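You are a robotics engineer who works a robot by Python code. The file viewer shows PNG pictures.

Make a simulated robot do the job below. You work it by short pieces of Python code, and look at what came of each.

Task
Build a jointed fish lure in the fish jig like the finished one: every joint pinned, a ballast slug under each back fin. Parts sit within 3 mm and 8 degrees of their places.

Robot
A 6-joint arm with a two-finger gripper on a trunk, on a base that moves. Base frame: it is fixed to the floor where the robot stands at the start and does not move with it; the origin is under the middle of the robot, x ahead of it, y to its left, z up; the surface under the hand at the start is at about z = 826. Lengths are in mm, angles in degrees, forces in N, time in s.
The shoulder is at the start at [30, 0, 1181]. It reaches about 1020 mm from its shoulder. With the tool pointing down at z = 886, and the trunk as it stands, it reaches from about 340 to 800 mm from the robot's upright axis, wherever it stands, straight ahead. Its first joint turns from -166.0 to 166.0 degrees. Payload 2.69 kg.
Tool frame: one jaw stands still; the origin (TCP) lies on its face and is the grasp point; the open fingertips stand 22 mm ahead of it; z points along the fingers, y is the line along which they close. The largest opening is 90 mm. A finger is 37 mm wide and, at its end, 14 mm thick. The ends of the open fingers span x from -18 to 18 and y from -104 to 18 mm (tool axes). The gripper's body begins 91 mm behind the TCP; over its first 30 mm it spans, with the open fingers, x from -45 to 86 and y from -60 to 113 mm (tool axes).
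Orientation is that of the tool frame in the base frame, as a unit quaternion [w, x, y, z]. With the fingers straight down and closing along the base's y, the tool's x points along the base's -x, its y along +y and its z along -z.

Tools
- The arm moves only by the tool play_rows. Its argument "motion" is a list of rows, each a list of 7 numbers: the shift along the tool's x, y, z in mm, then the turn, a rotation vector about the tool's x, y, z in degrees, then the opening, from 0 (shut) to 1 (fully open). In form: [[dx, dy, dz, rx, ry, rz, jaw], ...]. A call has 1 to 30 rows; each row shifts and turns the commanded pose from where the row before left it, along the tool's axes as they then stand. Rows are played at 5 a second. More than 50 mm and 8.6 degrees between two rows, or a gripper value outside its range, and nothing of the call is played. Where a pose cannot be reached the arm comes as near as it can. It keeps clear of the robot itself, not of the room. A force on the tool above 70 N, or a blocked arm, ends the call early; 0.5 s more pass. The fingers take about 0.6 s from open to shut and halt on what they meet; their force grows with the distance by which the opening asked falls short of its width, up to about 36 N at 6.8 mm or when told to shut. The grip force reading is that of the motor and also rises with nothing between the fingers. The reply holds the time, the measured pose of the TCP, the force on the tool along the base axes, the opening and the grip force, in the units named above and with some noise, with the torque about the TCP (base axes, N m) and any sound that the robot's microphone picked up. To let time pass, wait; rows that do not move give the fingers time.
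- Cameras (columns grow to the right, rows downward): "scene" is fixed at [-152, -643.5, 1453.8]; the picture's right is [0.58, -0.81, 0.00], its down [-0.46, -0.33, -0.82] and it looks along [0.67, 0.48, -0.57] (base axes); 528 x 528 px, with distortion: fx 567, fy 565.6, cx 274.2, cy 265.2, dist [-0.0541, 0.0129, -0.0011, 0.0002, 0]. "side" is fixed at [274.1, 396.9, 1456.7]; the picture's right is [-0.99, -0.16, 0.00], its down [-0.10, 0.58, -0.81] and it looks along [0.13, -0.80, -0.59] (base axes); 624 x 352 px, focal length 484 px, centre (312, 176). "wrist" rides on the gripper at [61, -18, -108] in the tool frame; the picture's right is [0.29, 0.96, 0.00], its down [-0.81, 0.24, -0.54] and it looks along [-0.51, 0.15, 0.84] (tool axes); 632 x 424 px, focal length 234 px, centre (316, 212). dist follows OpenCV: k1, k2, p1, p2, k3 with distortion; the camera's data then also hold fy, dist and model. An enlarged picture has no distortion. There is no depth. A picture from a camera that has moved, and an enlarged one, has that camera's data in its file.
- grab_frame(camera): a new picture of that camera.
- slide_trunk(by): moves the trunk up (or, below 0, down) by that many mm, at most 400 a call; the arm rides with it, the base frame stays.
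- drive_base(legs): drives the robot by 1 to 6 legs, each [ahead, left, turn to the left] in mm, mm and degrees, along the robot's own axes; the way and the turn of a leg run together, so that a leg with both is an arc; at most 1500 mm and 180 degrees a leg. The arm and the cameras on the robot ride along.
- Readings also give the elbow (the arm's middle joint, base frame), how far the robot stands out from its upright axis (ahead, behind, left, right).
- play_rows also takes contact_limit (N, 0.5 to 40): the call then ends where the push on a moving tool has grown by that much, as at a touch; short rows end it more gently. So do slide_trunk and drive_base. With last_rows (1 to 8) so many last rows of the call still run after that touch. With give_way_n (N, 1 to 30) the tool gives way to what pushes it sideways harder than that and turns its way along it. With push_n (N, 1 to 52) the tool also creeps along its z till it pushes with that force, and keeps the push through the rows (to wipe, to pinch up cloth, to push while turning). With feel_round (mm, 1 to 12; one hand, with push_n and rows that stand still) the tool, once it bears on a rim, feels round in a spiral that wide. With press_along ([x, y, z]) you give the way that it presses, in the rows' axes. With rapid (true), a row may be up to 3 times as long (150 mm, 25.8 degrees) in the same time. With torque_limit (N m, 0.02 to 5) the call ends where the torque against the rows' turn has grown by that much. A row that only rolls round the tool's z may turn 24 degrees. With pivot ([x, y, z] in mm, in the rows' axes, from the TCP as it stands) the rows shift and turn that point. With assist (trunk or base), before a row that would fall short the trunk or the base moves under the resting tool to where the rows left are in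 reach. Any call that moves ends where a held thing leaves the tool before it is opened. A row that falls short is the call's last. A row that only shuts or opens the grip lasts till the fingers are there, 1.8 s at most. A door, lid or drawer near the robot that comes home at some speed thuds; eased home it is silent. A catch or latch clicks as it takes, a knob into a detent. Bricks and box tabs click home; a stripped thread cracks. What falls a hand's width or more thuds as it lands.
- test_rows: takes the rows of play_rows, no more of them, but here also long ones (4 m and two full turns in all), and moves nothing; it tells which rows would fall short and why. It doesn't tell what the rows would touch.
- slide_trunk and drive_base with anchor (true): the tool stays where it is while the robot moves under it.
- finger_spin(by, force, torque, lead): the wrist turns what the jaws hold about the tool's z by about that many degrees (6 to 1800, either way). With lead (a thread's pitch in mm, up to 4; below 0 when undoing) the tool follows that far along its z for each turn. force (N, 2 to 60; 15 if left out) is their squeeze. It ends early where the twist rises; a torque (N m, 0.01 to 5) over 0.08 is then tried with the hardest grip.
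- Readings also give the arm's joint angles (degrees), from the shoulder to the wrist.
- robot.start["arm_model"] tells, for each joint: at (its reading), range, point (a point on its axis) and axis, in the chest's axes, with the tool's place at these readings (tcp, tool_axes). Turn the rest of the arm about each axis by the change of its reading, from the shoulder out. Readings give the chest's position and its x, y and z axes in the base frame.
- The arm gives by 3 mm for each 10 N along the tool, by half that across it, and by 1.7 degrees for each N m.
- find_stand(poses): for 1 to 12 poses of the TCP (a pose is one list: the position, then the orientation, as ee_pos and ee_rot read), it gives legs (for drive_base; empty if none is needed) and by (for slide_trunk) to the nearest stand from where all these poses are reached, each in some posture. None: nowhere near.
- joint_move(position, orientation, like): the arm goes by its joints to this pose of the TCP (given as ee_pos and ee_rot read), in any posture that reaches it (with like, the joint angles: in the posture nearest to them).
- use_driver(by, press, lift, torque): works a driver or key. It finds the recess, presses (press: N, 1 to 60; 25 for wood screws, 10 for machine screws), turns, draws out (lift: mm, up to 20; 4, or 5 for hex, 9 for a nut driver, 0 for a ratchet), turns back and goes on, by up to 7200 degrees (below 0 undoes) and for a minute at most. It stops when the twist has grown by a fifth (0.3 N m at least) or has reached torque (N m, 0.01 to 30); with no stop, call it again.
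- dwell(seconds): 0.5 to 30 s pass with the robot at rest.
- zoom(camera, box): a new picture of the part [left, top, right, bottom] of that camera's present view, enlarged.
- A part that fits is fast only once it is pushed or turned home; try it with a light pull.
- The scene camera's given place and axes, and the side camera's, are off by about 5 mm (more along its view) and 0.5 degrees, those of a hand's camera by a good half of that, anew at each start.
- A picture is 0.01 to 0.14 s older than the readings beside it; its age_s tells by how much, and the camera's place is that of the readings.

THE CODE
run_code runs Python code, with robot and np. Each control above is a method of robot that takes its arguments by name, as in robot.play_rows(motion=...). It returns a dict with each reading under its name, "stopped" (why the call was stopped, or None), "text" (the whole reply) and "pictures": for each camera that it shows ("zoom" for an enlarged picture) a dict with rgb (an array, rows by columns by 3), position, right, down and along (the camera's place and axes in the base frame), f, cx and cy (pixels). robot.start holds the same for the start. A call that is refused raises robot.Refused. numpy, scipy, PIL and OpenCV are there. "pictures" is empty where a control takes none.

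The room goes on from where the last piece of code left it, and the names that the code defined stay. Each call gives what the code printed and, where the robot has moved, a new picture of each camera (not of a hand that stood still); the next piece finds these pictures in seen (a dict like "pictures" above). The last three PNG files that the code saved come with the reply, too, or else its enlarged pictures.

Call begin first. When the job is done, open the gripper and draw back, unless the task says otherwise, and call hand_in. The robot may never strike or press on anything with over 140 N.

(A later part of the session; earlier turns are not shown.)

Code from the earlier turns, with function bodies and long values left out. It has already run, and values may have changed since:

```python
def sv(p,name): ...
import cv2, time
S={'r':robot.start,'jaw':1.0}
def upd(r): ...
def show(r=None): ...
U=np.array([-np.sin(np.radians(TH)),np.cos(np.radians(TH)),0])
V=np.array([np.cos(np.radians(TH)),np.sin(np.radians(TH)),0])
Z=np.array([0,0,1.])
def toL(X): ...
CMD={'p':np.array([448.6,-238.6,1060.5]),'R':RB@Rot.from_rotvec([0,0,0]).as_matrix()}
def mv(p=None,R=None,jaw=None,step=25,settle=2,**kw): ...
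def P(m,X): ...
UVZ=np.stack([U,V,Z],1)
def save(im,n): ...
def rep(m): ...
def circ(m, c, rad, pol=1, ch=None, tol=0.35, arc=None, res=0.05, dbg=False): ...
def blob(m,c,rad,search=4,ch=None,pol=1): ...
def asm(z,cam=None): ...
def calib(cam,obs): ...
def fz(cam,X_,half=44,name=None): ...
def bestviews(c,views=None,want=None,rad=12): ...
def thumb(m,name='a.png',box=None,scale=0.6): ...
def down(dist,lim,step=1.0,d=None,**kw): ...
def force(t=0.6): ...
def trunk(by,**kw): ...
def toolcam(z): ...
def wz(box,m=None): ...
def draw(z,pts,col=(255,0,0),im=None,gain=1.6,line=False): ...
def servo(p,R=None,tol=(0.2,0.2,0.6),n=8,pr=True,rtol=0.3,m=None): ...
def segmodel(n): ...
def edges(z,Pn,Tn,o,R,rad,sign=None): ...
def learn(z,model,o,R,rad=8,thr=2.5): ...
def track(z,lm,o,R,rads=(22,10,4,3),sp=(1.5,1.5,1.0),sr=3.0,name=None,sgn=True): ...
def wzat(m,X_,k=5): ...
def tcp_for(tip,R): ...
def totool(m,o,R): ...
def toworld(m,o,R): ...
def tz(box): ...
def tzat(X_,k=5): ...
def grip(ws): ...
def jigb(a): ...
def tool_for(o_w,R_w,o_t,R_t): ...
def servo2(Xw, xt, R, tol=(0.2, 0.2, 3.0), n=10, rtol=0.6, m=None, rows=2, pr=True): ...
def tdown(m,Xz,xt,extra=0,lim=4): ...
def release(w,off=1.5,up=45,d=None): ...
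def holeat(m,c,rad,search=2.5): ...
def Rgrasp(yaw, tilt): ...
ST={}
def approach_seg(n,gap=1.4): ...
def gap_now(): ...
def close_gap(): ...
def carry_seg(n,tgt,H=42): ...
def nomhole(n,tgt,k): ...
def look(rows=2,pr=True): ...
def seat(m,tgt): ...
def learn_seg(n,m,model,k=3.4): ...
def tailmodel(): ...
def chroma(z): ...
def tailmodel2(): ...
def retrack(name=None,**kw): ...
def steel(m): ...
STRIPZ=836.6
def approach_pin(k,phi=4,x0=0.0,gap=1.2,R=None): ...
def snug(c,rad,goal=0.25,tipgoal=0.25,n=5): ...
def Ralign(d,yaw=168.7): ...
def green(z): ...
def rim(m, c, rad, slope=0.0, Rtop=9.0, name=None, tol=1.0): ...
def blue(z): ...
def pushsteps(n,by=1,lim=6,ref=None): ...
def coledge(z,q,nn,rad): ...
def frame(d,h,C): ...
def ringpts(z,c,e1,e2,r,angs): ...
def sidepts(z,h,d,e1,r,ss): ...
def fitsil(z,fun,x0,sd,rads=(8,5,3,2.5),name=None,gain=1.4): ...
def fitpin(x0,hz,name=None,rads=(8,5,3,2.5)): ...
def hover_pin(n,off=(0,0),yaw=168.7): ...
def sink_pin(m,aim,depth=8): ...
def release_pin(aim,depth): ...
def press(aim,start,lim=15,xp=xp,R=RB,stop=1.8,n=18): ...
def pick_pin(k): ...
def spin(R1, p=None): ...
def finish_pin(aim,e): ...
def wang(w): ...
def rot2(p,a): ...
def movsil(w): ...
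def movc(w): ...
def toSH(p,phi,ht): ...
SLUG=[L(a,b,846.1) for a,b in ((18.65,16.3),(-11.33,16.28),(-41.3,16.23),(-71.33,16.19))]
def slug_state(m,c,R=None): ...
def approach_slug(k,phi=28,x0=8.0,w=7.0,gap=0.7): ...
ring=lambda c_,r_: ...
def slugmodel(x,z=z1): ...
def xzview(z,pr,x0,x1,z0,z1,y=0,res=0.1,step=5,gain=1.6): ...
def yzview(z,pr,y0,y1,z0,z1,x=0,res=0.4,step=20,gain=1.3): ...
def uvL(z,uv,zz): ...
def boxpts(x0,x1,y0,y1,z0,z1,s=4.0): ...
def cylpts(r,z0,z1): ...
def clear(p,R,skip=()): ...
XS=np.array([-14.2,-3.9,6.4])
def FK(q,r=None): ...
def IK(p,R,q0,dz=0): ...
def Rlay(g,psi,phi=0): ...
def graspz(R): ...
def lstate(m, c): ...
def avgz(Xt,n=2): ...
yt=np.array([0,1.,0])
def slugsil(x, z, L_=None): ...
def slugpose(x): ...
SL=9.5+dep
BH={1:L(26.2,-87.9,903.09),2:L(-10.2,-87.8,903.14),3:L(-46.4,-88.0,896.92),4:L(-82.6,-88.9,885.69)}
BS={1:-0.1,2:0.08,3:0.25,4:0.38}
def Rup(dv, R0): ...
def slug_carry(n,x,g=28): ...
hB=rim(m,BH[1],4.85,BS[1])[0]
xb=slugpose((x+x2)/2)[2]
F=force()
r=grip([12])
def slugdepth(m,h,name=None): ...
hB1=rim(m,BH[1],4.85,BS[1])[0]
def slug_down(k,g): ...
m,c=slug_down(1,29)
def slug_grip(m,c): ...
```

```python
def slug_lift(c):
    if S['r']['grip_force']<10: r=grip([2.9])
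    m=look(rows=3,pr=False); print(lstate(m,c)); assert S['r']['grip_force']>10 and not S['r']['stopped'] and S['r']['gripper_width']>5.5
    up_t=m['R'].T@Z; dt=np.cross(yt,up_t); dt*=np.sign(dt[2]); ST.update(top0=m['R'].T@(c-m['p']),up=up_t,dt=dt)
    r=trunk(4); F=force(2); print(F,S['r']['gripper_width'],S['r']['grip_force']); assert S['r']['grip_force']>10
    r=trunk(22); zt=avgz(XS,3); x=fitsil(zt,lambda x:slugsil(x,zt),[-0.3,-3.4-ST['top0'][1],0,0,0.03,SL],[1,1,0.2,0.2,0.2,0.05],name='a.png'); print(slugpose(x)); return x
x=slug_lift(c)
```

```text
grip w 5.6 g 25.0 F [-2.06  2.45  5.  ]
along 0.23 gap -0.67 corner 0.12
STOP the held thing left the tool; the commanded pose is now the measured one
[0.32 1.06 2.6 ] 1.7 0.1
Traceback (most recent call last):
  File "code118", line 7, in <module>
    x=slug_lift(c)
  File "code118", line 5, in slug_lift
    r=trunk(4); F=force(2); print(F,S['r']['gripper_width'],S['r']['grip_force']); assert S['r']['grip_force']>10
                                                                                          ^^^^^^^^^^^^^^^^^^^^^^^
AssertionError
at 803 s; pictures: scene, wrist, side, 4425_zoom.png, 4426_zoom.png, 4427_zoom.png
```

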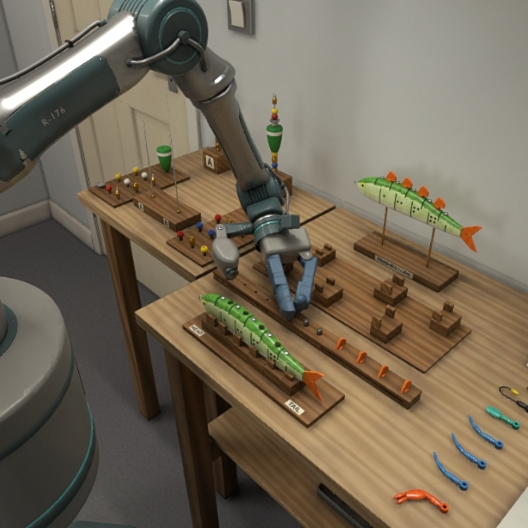

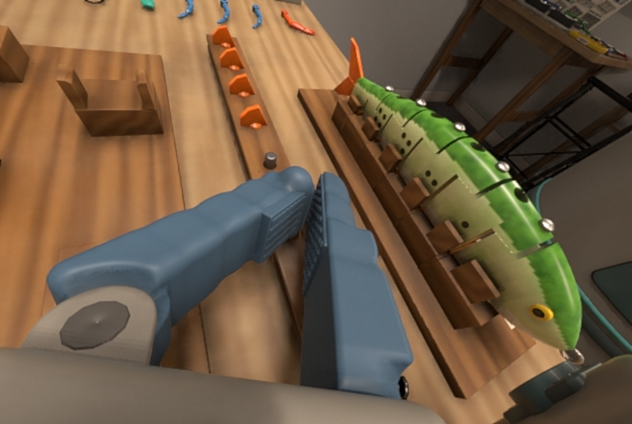

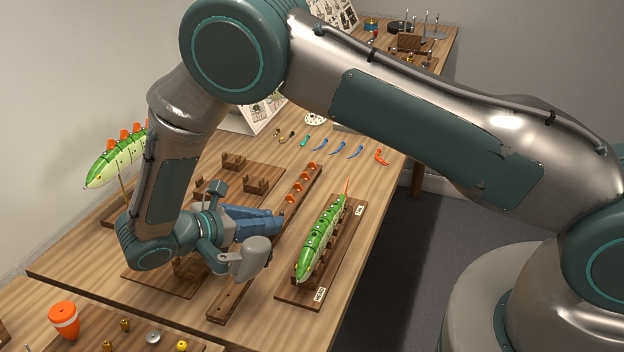

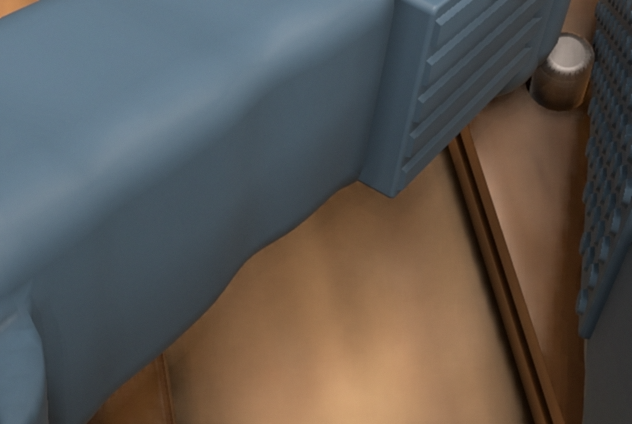

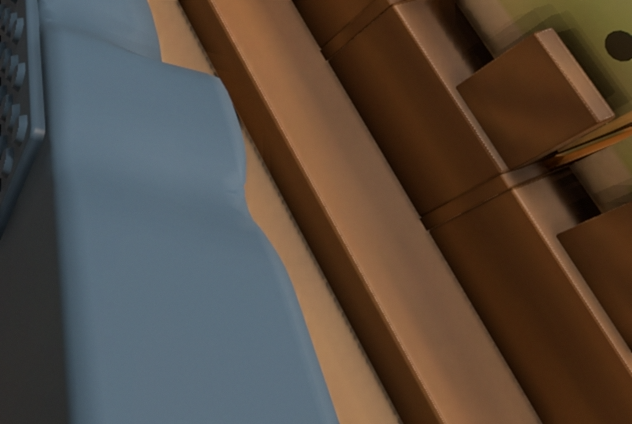

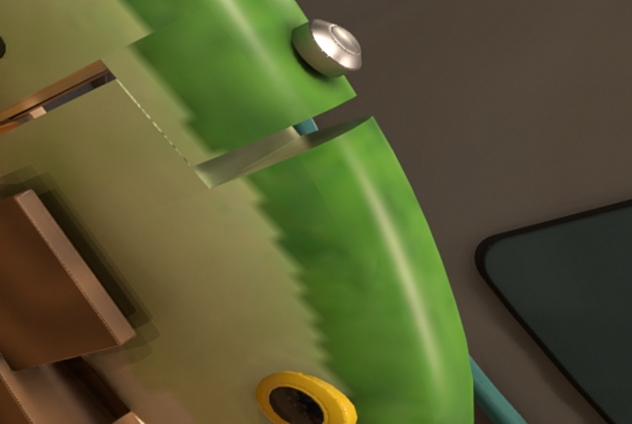

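```python
m=look(rows=3,pr=False); print(lstate(m,c),force()); show()
fz('scene',c,half=25,name='b.png'); z1=wzat(m,c-Z*2,k=6); save(draw(z1,np.vstack([ring(c,3.3),ring(c-Z*9.5,5.25)]),gain=1.5),'a.png')
r=grip([13]); m=look(rows=3,pr=False); print(lstate(m,c),force())
z1=wzat(m,c-Z*2,k=6); save(draw(z1,np.vstack([ring(c,3.3),ring(c-Z*9.5,5.25)]),gain=1.5),'c.png')
```

```text
along 1.15 gap 0.10 corner 3.58 [0.37 0.33 2.5 ]
t 803.2 p [ 461.1 -252.1  865.9] z [-0.5958, -0.6908, -0.4096] yaw_y 139.25 F [0.4, 0.3, 2.5] T [0.0, -0.04, 0.01] w 1.7 g 0.1 stop None
  grip w 13.0 g 0.1 F [-0.72  0.45  0.2 ]
along 1.18 gap 0.26 corner 2.75 [ 0.94 -0.9   0.6 ]
at 805 s; pictures: scene, wrist, side, b.png, a.png, c.png
```

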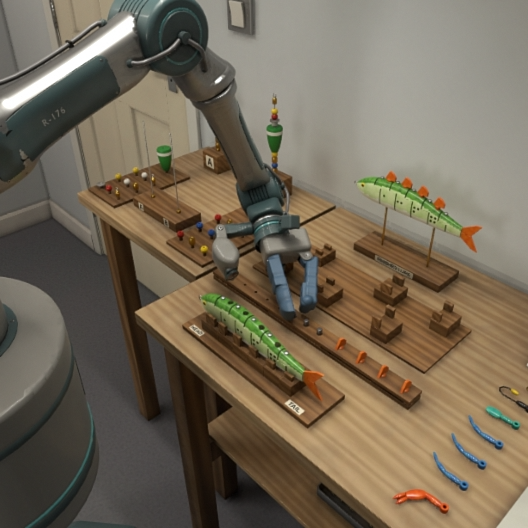

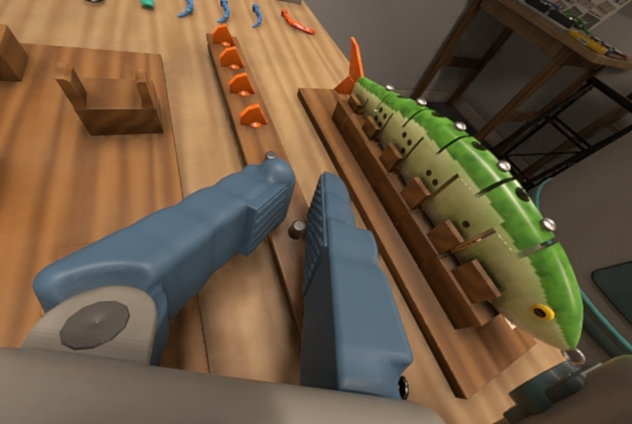

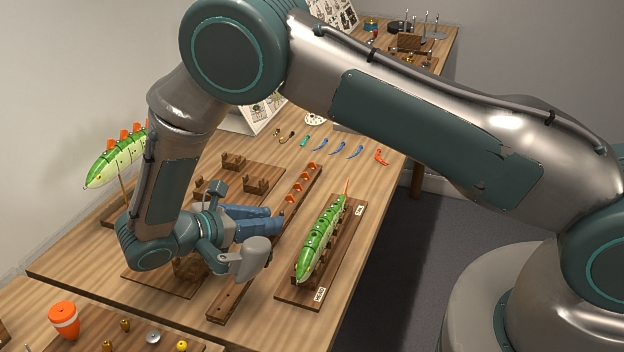

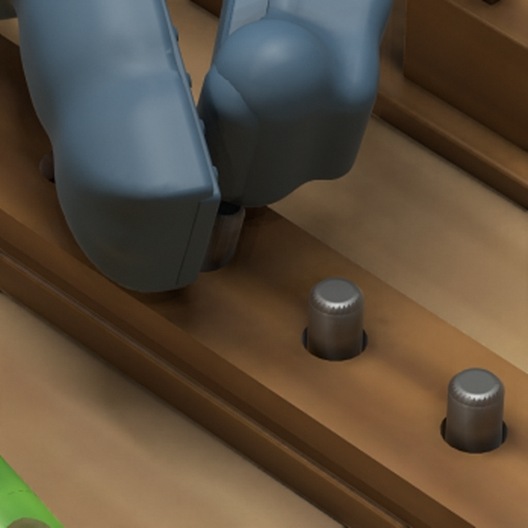

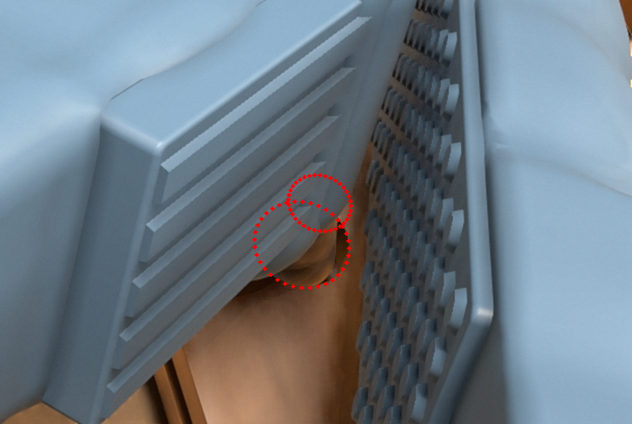

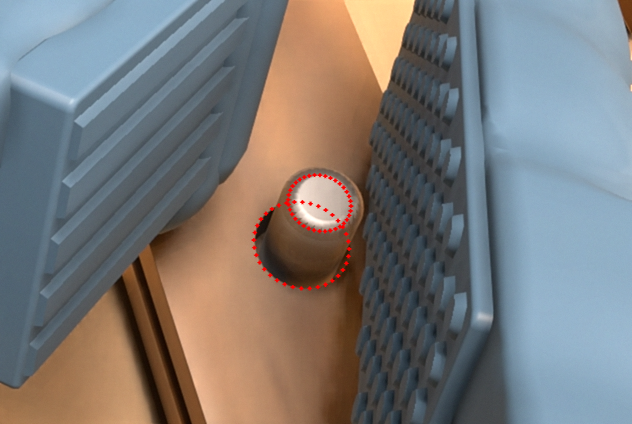

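```python
def wrench(n=6):
    Fs=[];Ts=[]
    for i in range(n):
        r=upd(robot.dwell(seconds=0.5)); Fs.append(r['contact_force']); Ts.append(r['wrist_torque'])
    return np.mean(Fs,0),np.mean(Ts,0)
d_=CMD['R'][:,2]*[1,1,0]; d_/=np.linalg.norm(d_)
mv(CMD['p']+CMD['R'][:,1]*1.1+d_*1.2); r=grip([10]); m=look(rows=3,pr=False); print(lstate(m,c)); F0,T0=wrench(8); print(F0,T0)
for by in (-3,-1,-1,-1,-1):
    r=trunk(by); F=force(); m=look(rows=3,pr=False); print(F,lstate(m,c))
    if F[2]>4: break
F1,T1=wrench(8); dF=F1-F0; dT=(T1-T0)*1000; print(dF@UVZ,dT@UVZ)
for nm,pt in (('corner',[-17,3,23]),('roll',np.array([-14.2,-17.5,6.7])-7.6*m['R'].T@Z)): print(nm,np.cross(m['R']@pt,dF)@UVZ)
z1=wzat(m,c-Z*2,k=6); save(draw(z1,np.vstack([ring(c,3.3),ring(c-Z*9.5,5.25)]),gain=1.5),'c.png'); fz('scene',c,half=25,name='b.png');
```

```text
grip w 9.5 g 0.0 F [-0.18  0.14  0.8 ]
along -0.20 gap 1.45 corner 2.98
[0.3  0.15 0.11] [-0.   -0.    0.01]
[0.02 0.1  0.1 ] along -0.23 gap 1.33 corner -0.32
[-0.08 -0.9   0.  ] along -0.10 gap 1.11 corner -1.05
[-0.83 -1.06  2.3 ] along 0.03 gap 0.99 corner -1.70
[-0.08  0.63  5.2 ] along 0.06 gap 1.01 corner -1.72
[-0.09 -0.05  4.56] [ 27.14 -42.45  -1.25]
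corner [ 44.76 -51.62   0.32]
roll [-67.68 -42.19  -1.7 ]
at 820 s; pictures: scene, wrist, side, c.png, b.png
```

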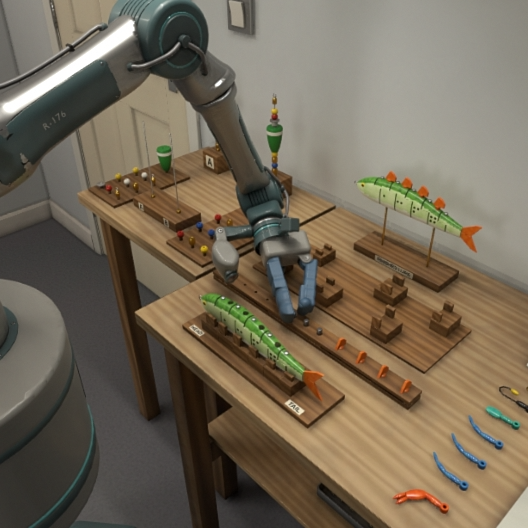

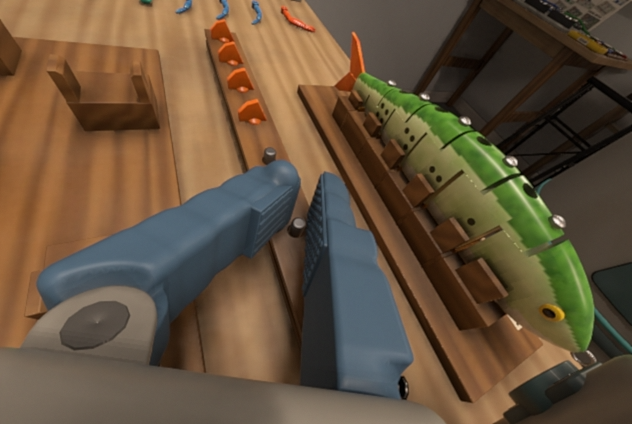

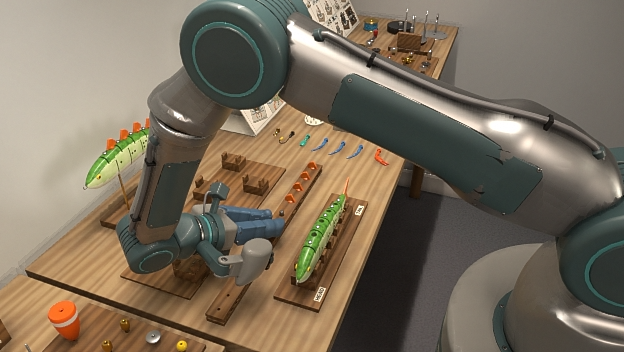

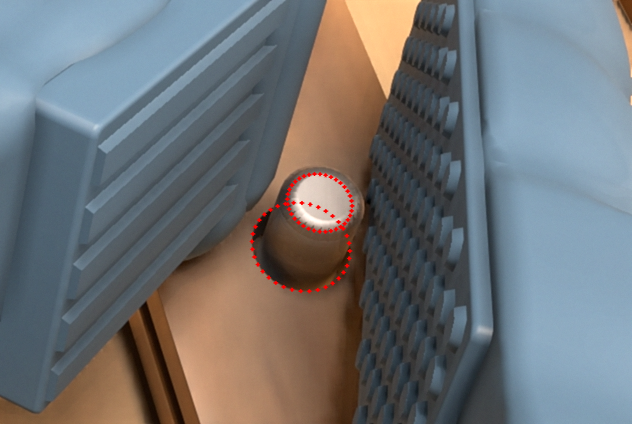

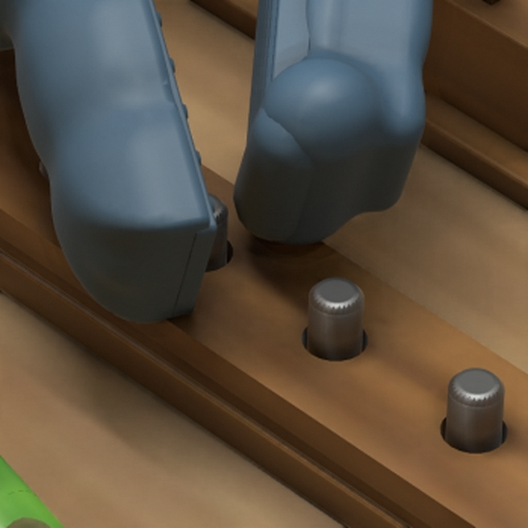

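```python
r=grip([6.0]); m=look(rows=3,pr=False); print(lstate(m,c),force())
z1=wzat(m,c-Z*2,k=6); save(draw(z1,np.vstack([ring(c,3.3),ring(c-Z*9.5,5.25)]),gain=1.5),'c.png'); fz('scene',c,half=25,name='b.png');
```

```text
grip w 7.1 g 26.3 F [0.71 0.47 3.6 ]
along 0.07 gap 1.02 corner -1.73 [ 0.86 -0.28  4.5 ]
at 821 s; pictures: scene, wrist, side, c.png, b.png
```

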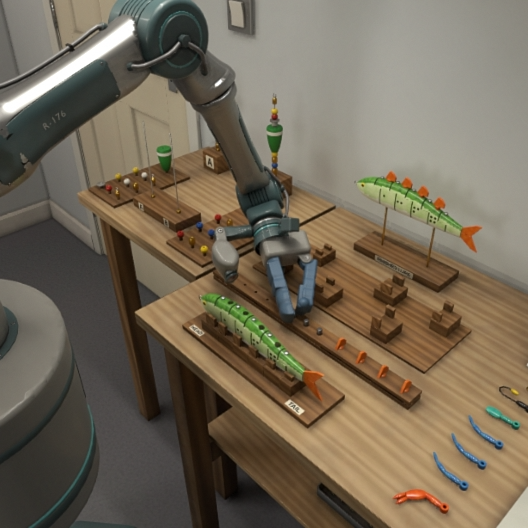

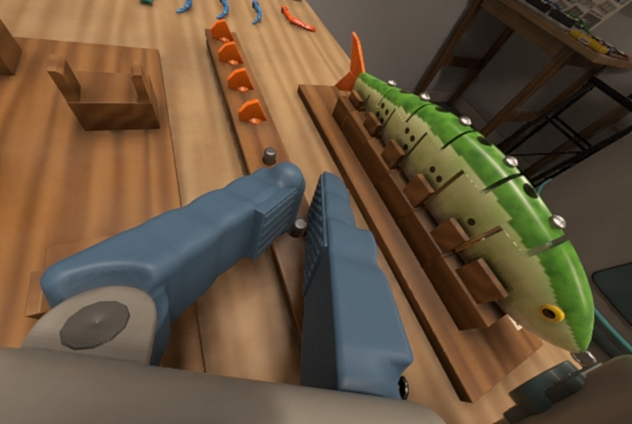

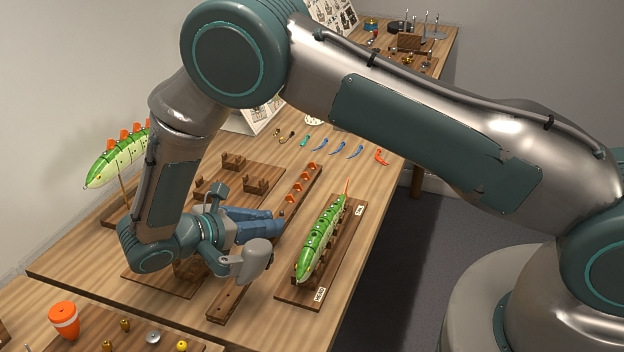

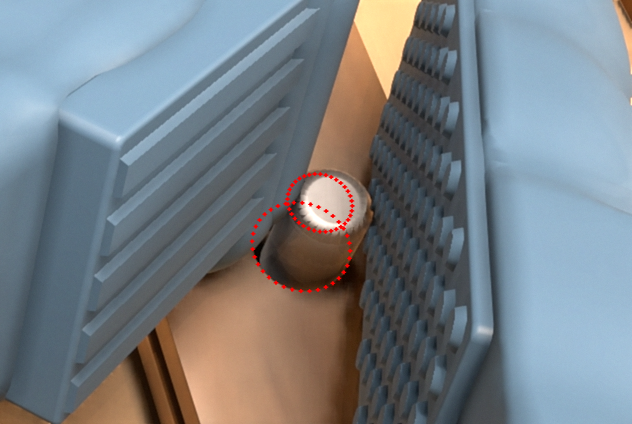

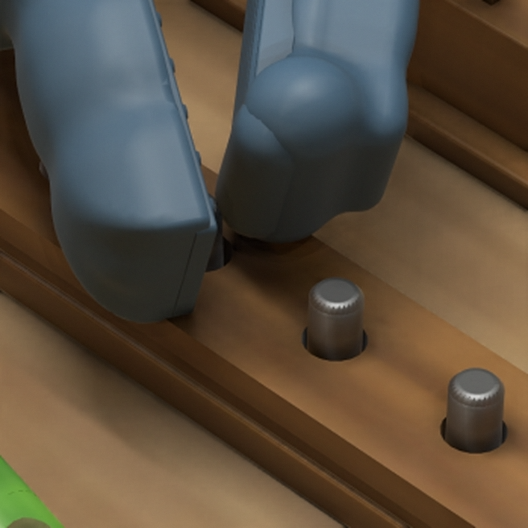

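```python
def slug_lift(c):
    m=look(rows=3,pr=False); assert S['r']['grip_force']>3 and not S['r']['stopped'] and S['r']['gripper_width']>6.2
    up_t=m['R'].T@Z; dt=np.cross(yt,up_t); dt*=np.sign(dt[2]); ST.update(top0=m['R'].T@(c-m['p']),up=up_t,dt=dt)
    r=trunk(5); za=avgz(XS); F=force(4); zb=avgz(XS); print(F,S['r']['gripper_width'],S['r']['grip_force']); assert S['r']['grip_force']>3 and S['r']['gripper_width']>6.2
    q=P(za,XS).astype(int); save(np.hstack([cv2.resize(np.clip(z_['rgb'][q[1]-80:q[1]+120,q[0]-100:q[0]+80]*1.4,0,255).astype(np.uint8),None,fx=2,fy=2,interpolation=cv2.INTER_CUBIC) for z_ in (za,zb)]),'b.png')
    r=trunk(22); zt=avgz(XS,3); x=fitsil(zt,lambda x:slugsil(x,zt),[-0.1,-3.4-ST['top0'][1],0,0,0.05,SL],[1,1,0.2,0.2,0.2,0.05],name='a.png'); print(slugpose(x),r['gripper_width'],r['grip_force']); return x
x=slug_lift(c)
```

```text
[-1.02  0.51  0.  ] 6.9 26.7
  fit [ 0.46  1.72  0.06  0.02  0.08 15.39] in 36 of 44
(array([-12.51,  -3.2 ,   6.22]), array([ 0.92,  0.08, -0.38]), array([-26.67,  -4.41,  12.14])) 6.9 26.3
at 827 s; pictures: scene, wrist, side, b.png, a.png
```

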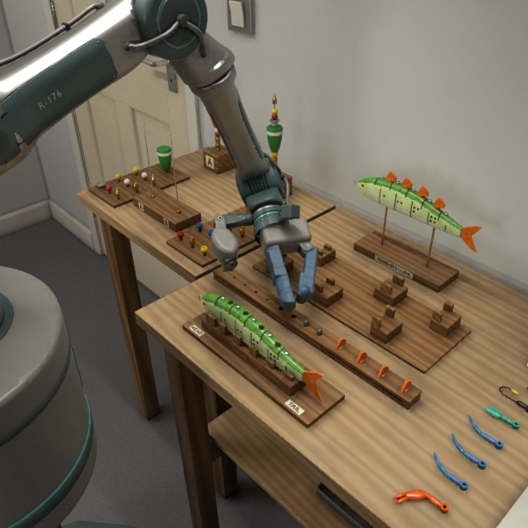

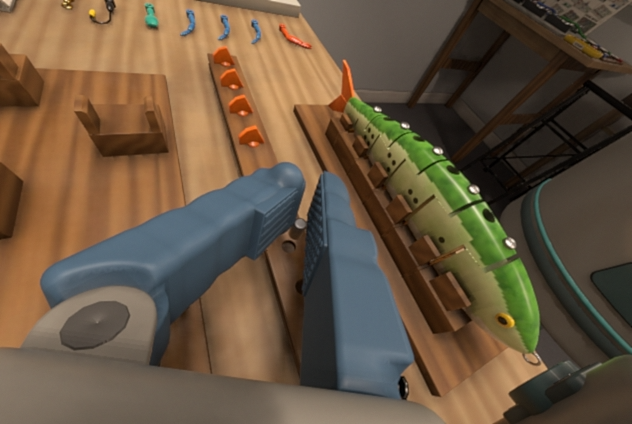

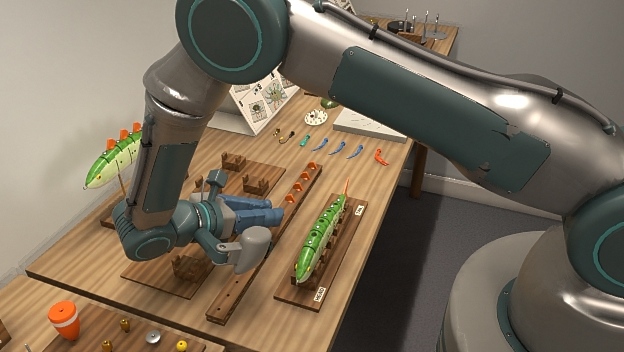

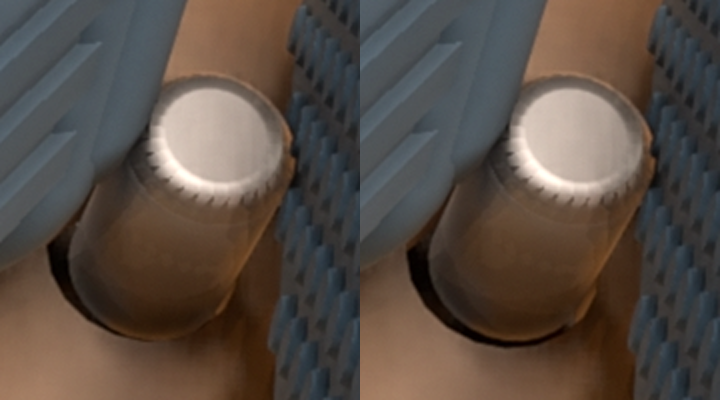

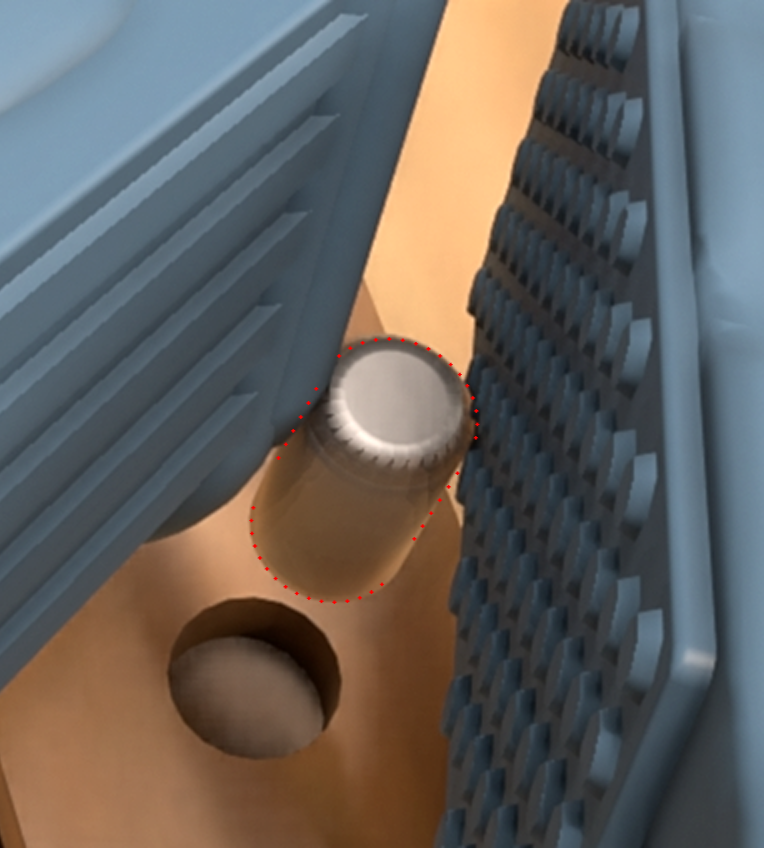

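```python
def slug_insert(n,x,m,depth=7):
    hB,rad,e=rim(m,BH[n],4.85,BS[n],name='b.png'); print('hole',toL(hB),rad,e); assert np.linalg.norm(hB-BH[n])<1.3
    zt2=avgz(XS,2); x2=fitsil(zt2,lambda x:slugsil(x,zt2),x,[1,1,0.2,0.2,0.2,0.05]); assert np.linalg.norm(slugpose(x2)[2]-slugpose(x)[2])<0.7
    xb=slugpose((x+x2)/2)[2]; R=ST['Rp']; ST.update(xb=xb,hB=hB)
    mv(hB+Z*5-R@xb,R,step=5); m=servo2(hB+Z*5,xb,R,tol=(0.45,0.4,1.5),rows=3,n=10,pr=False); print(m['e'])
    r=tdown(m,hB[2]-2,xb,lim=2)
    for i in range(5):
        F=force(); m=look(rows=3,pr=False); e=(m['p']+m['R']@xb-hB)@UVZ; print(F,e,S['r']['grip_force'])
        if np.abs(F).max()>2.2 or e[2]<-depth+0.9 or S['r']['stopped']: break
        if np.abs(e[:2]).max()>0.8: mv(CMD['p']-(U*e[0]+V*e[1])*0.8)
        trunk(-2,contact_limit=2)
    sv(avgz(XS,1),'a.png'); fz('scene',hB+Z*8,half=25,name='c.png'); return m,e,F
m=slug_carry(2,x); m,e,F=slug_insert(2,x,m)
```

```text
true [ -8.47 -88.63 961.58] rot [ 0.04  0.15 -0.2 ] | t-cmd [-0.07  0.6  -2.96] t-read [ 1.42  0.38 -0.32] n 156 747 e 0.067 sd [0.14 0.17 0.24]
true [ -8.16 -90.03 946.86] rot [-0.04  0.09  0.02] | t-cmd [ 0.23 -0.81  0.18] t-read [ 1.16  1.23 -0.14] n 135 723 e 0.068 sd [0.13 0.17 0.26]
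bottom [ 0.18 -0.88 14.18] axis [0. 0. 1.] 26.3 [(29.3, 'fingers', 'fish'), (33.3, 'box', 'fish')]
hole [-10.2  -88.35 903.14] 4.761974247436653 0.038493990414153426
  fit [ 0.56  1.6   0.08  0.03  0.07 15.39] in 36 of 44
[-0.27  0.25 -0.58]
[-0.06 -0.29  0.3 ] [-2.18 -0.15 -2.43] 26.4
[-0.51 -1.02 -0.5 ] [ 1.17  0.   -4.15] 26.7
[0.41 0.02 0.5 ] [-0.06  0.08 -5.41] 26.1
[-0.67 -0.27  0.  ] [ 0.34  0.38 -7.47] 26.4
at 840 s; pictures: scene, wrist, side, b.png, a.png, c.png
```

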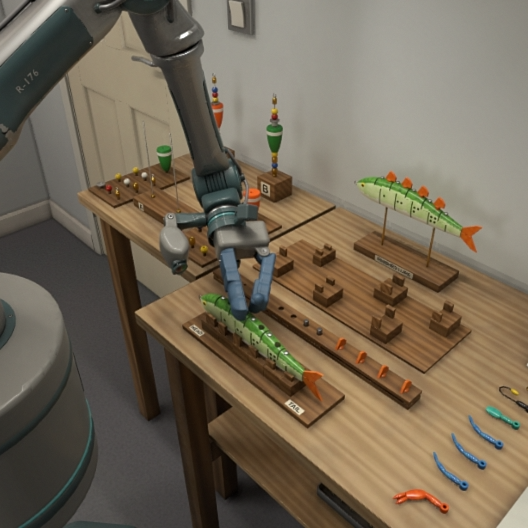

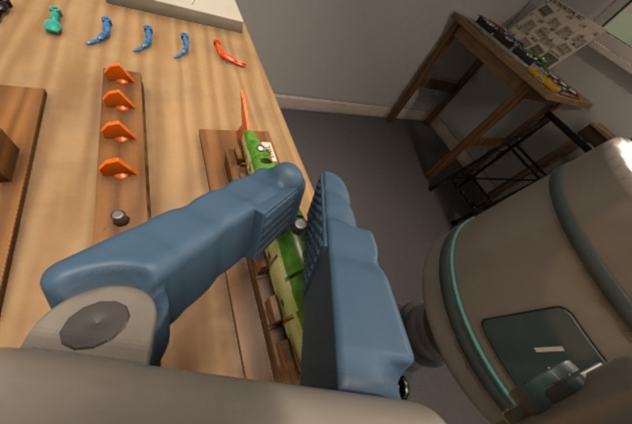

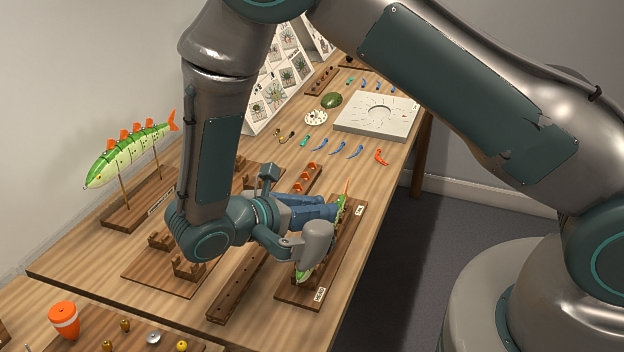

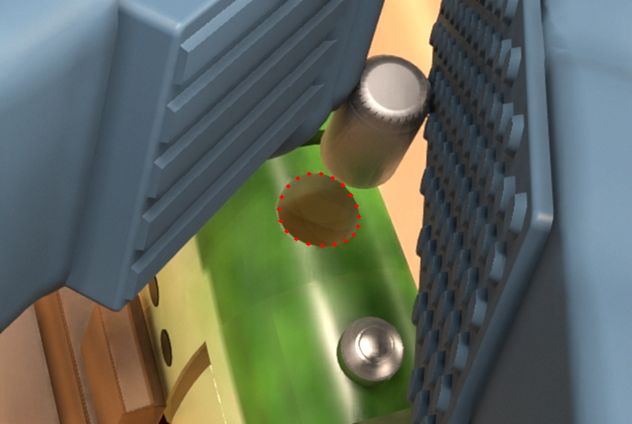

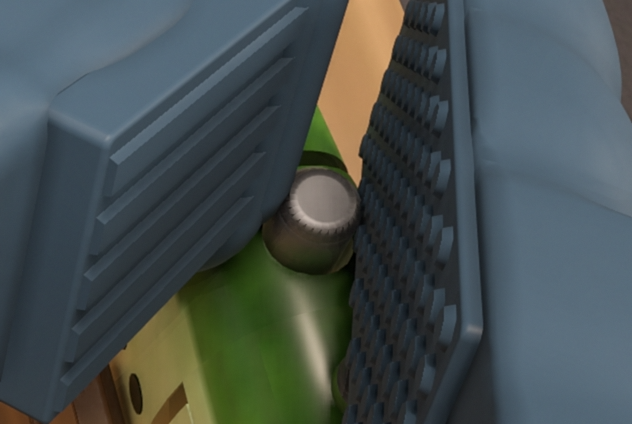

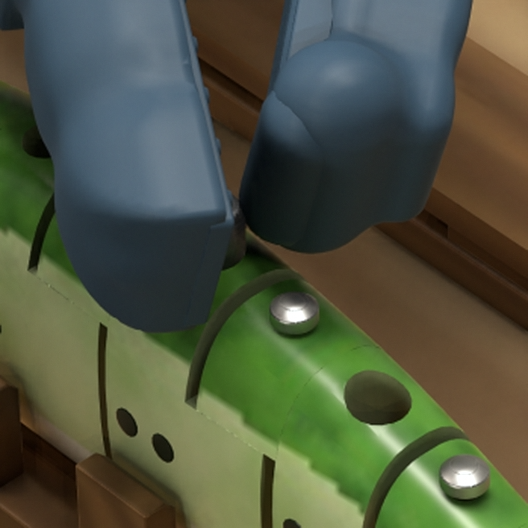

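```python
def slug_release(n):
    r=grip([12]); m=look(rows=3,pr=False); h=rim(m,BH[n],4.85,BS[n])[0]; print('hole',toL(h))
    z1=wzat(m,h-Z*3,k=6); q=P(z1,h).astype(int); im=draw(z1,np.vstack([ring(h,4.8),ring(h-Z*11,4.2)]),gain=1.9); save(cv2.resize(im[max(q[1]-80,0):q[1]+80,max(q[0]-80,0):q[0]+80],None,fx=3,fy=3),'b.png')
    trunk(int(945-(m['p']+m['R']@XS)[2]),contact_limit=4)
def lnum(m,c):
    R=m['R']; e=c-Z*1.2; t=R.T@(e-m['p'])-XS; d=R[:,2]*[1,1,0]; d/=np.linalg.norm(d); X=m['p']+R@XS
    return (e-X)@d,-t[1],X[2]-STRIPZ,d
def slug_down(k,g):
    R=Rlay(g,66); c=SLUG[k].copy(); Xw=c.copy(); Xw[2]=STRIPZ+graspz(R); xt=XS+[0,-1.3,0]
    h=(CMD['p']+CMD['R']@XS)[2]; assert h>935; X1=Xw.copy(); X1[2]=h
    mv(X1-R@xt,R,jaw=13/90); look(rows=3,pr=False); print(clear(Xw-Z*2-R@xt,R,skip=[('fingers','strip')])[:3])
    mv(Xw+Z*10-R@xt,R,contact_limit=5); m=servo2(Xw+Z*10,xt,R,tol=(0.6,0.5,2),rows=3,pr=False); print(lstate(m,c))
    r=tdown(m,Xw[2]+1,xt,lim=3); grip([9.8]); m=look(rows=3,pr=False); print(force(),lstate(m,c))
    for i in range(8):
        al,gap,hc,d=lnum(m,c)
        if hc>8.3 and (abs(al)>0.6 or abs(gap-1.15)>0.35): mv(CMD['p']+d*al*0.8-CMD['R'][:,1]*(gap-1.15)*0.8)
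        r=trunk(-2 if hc>10.3 else -1); F=force(); m=look(rows=3,pr=False); print(F,lstate(m,c))
        if F[2]>2.8: break
    z1=wzat(m,c-Z*2,k=6); save(draw(z1,np.vstack([ring(c,3.3),ring(c-Z*9.5,5.25)]),gain=1.3),'a.png'); return m,c
slug_release(2); m,c=slug_down(2,31)
```

```text
grip w 12.1 g 0.1 F [-0.16 -0.27 -0.1 ]
hole [ -9.98 -88.31 903.14]
[(9.2, 'fingers', 'midposts'), (9.8, 'housing', 'midposts'), (10.9, 'unit', 'fish')]
along 0.04 gap 0.93 corner 10.34
  grip w 10.0 g 0.1 F [0.02 0.1  0.6 ]
[-1.02  0.51  0.2 ] along 0.66 gap 1.23 corner 1.08
[ 0.82 -0.47 -0.6 ] along -0.17 gap 0.59 corner -1.09
[-0.2  -0.98  0.  ] along -0.18 gap 0.62 corner -1.11
[ 0.33 -0.88  4.  ] along -0.38 gap 1.30 corner -1.74
at 859 s; pictures: scene, wrist, side, b.png, a.png
```

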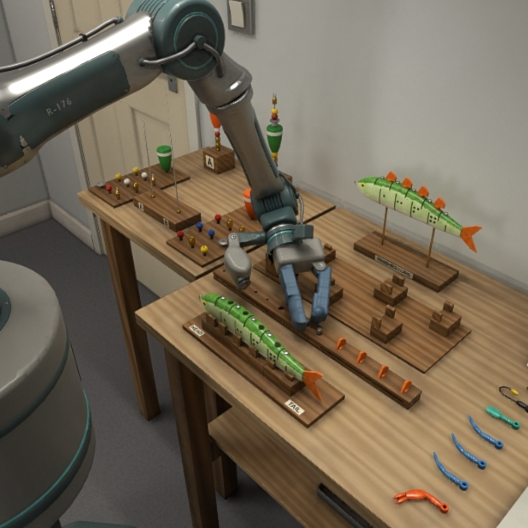

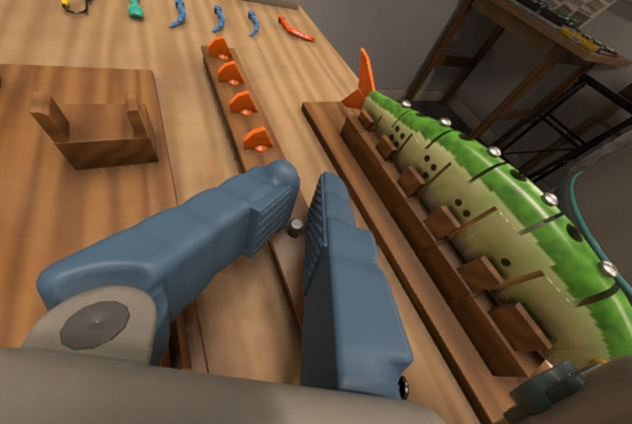

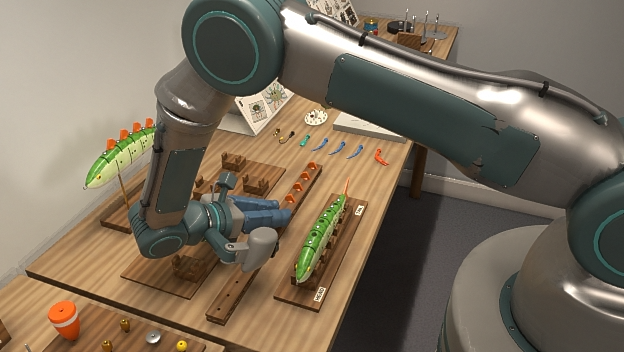

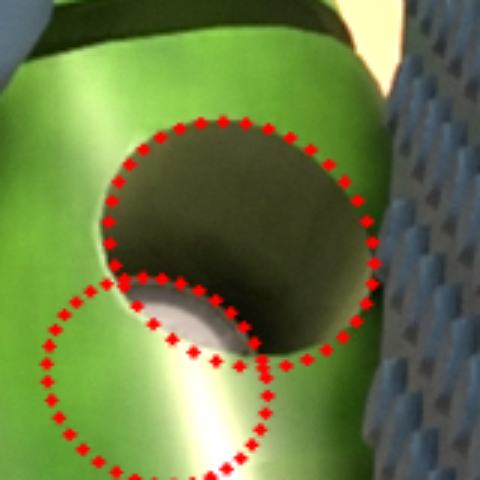

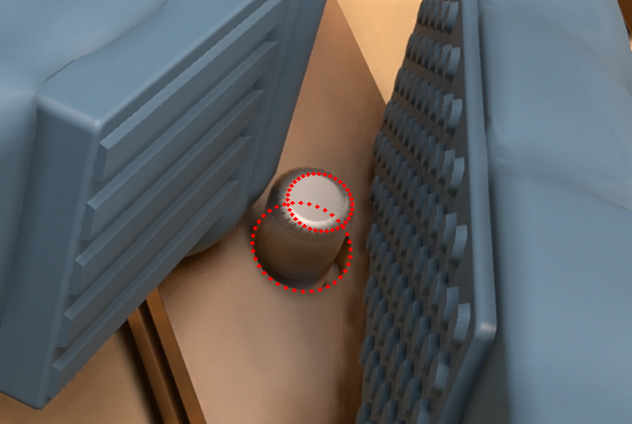

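```python
r=grip([6.0]); m=look(rows=3,pr=False); print(lstate(m,c),force())
z1=wzat(m,c-Z*2,k=6); save(draw(z1,np.vstack([ring(c,3.3),ring(c-Z*9.5,5.25)]),gain=1.5),'c.png')
if r['grip_force']>15: x=slug_lift(c)
```

```text
grip w 7.8 g 7.8 F [-1.04 -1.63  2.4 ]
along -0.32 gap 1.26 corner -1.66 [-2.39 -1.25  1.9 ]
at 860 s; pictures: scene, wrist, side, c.png
```

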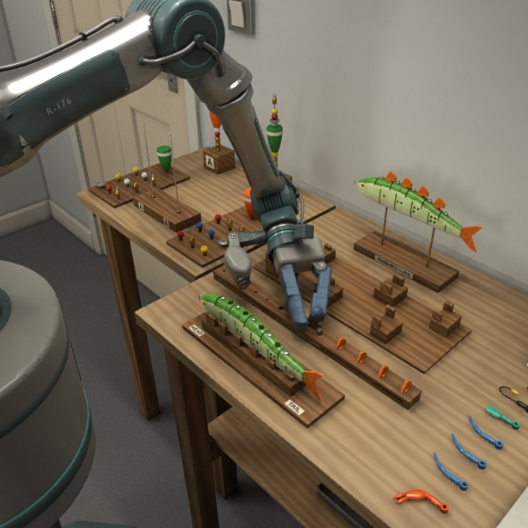

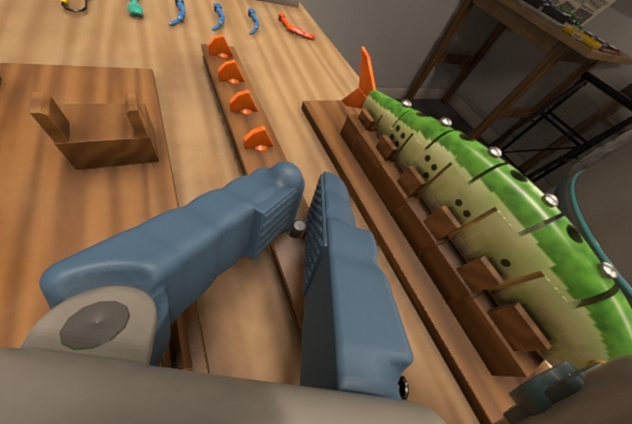

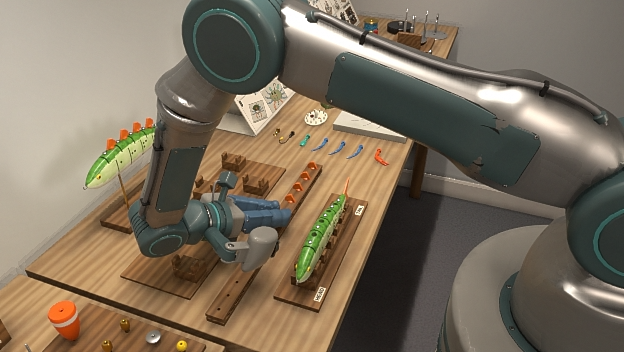

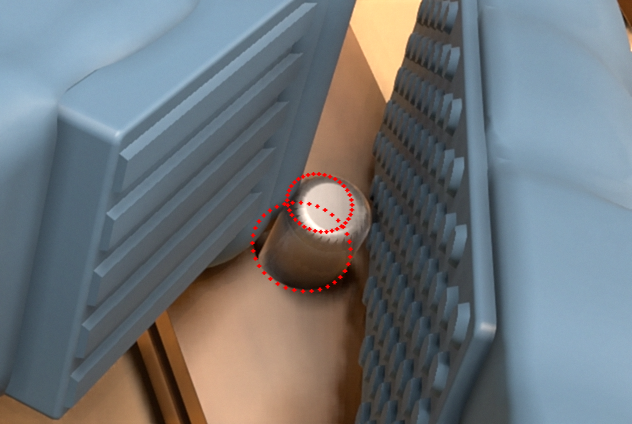

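```python
r=grip([10]); trunk(2); m=look(rows=3,pr=False); print(lstate(m,c))
def slugtop(m,c):
    z1=wzat(m,c-Z*2,k=6); z1['g']=cv2.cvtColor(z1['rgb'],cv2.COLOR_RGB2GRAY).astype(np.float32); c1,_=blob(z1,c,2.9,search=2,pol=-1); c1,rad,e=circ(z1,c1,2.9,pol=-1)
    save(draw(z1,np.vstack([ring(c1,rad),ring(c-Z*9.5,5.25)]),gain=1.3),'a.png'); return c1,rad,e
c1,rad,e=slugtop(m,c); print((c1-c)@UVZ,rad,e,lstate(m,c1))
```

```text
grip w 10.3 g 0.0 F [-1.69 -0.78  2.  ]
along -0.59 gap 0.86 corner -1.39
[ 0.76 -0.13  0.  ] 3.194218909182788 0.08965309529027507 along -1.17 gap 0.35 corner -1.39
at 862 s; pictures: scene, wrist, side, a.png
```

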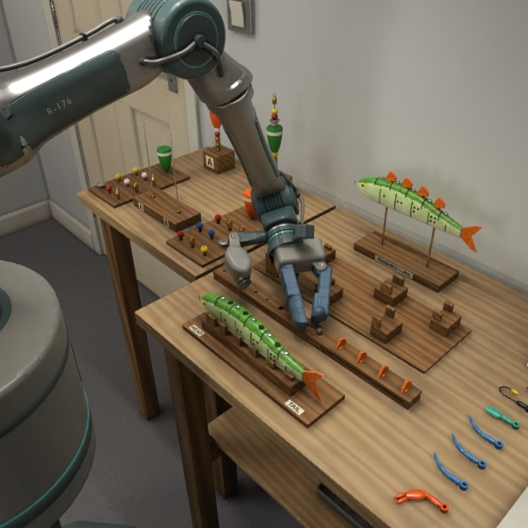

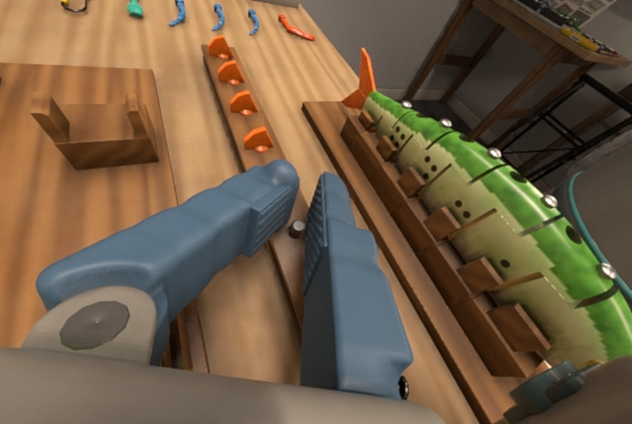

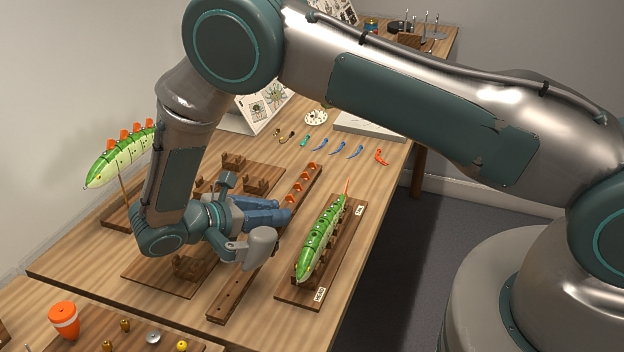

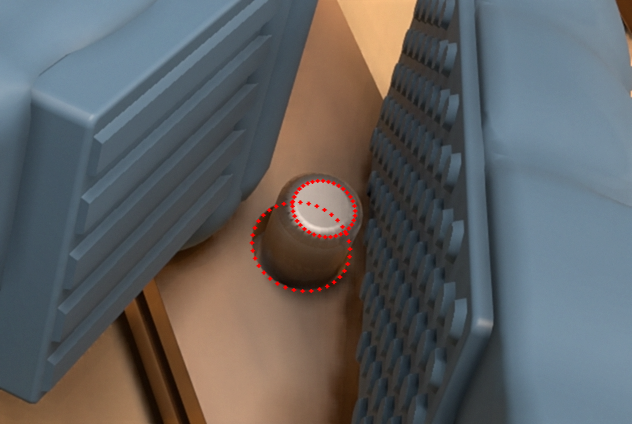

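```python
def slug_set(m,c1,al0=0.7,gap0=0.9):
    for i in range(9):
        al,gap,hc,d=lnum(m,c1)
        if abs(al-al0)>0.4 or abs(gap-gap0)>0.4:
            up=0.8 if hc<8.2 else 0
            mv(CMD['p']+d*(al-al0)*0.8-CMD['R'][:,1]*(gap-gap0)*0.8+Z*up)
        else:
            r=trunk(-2 if hc>9.3 else -1)
        F=force(); m=look(rows=3,pr=False); print(F,lstate(m,c1)); al,gap,hc,d=lnum(m,c1)
        if F[2]>1.5 and abs(al-al0)<0.55 and abs(gap-gap0)<0.55: break
    return m
c1=c+U*0.65; m=slug_set(m,c1); c2,rad,e=slugtop(m,c); print((c2-c)@UVZ,rad,e,lstate(m,c2))
```

```text
[0.65 0.69 0.1 ] along 0.31 gap 1.07 corner -0.74
[-0.33 -0.14  0.8 ] along 0.66 gap 0.83 corner -1.16
[-1.16 -0.17  1.6 ] along 0.76 gap 1.14 corner -1.72
[ 0.64 -0.17  0.  ] 3.13443940313377 0.09363209090138566 along 0.85 gap 1.00 corner -1.72
at 865 s; pictures: scene, wrist, side, a.png
```

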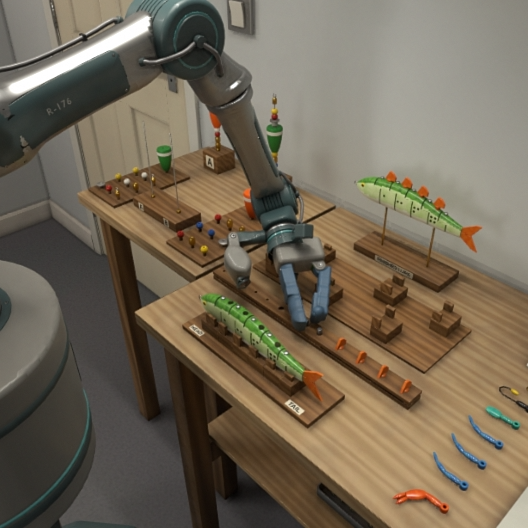

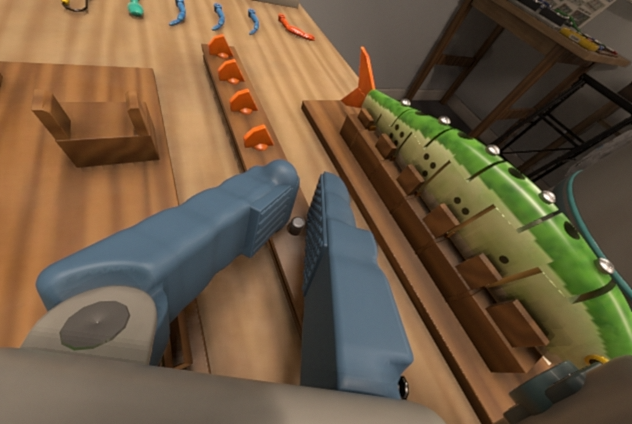

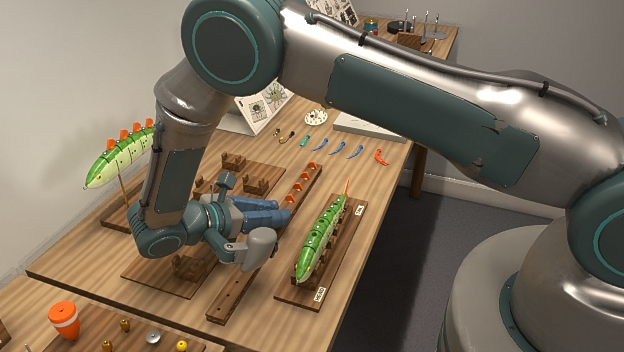

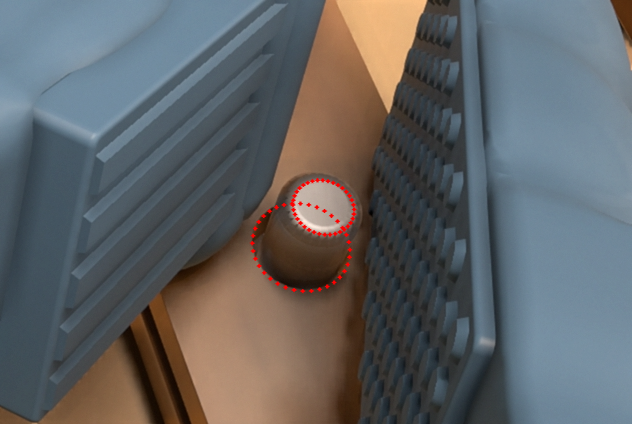

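```python
trunk(-1); r=grip([6.0]); m=look(rows=3,pr=False); print(lstate(m,c1),force())
z1=wzat(m,c-Z*2,k=6); save(draw(z1,np.vstack([ring(c1,3.3),ring(c-Z*9.5,5.25)]),gain=1.5),'c.png')
if r['grip_force']>15: x=slug_lift(c1)
```

```text
grip w 8.4 g 27.9 F [ 0.45 -0.8   7.1 ]
along 0.80 gap 1.08 corner -1.73 [ 0.61 -0.53  6.9 ]
[ 0.59  0.39 -1.  ] 8.4 27.5
  fit [ 0.25  1.83  0.   -0.    0.12 15.4 ] in 38 of 44
(array([-12.3 ,  -3.15,   6.71]), array([ 0.91,  0.12, -0.4 ]), array([-26.26,  -5.05,  12.92])) 8.4 27.8
at 874 s; pictures: scene, wrist, side, c.png, b.png, a.png
```

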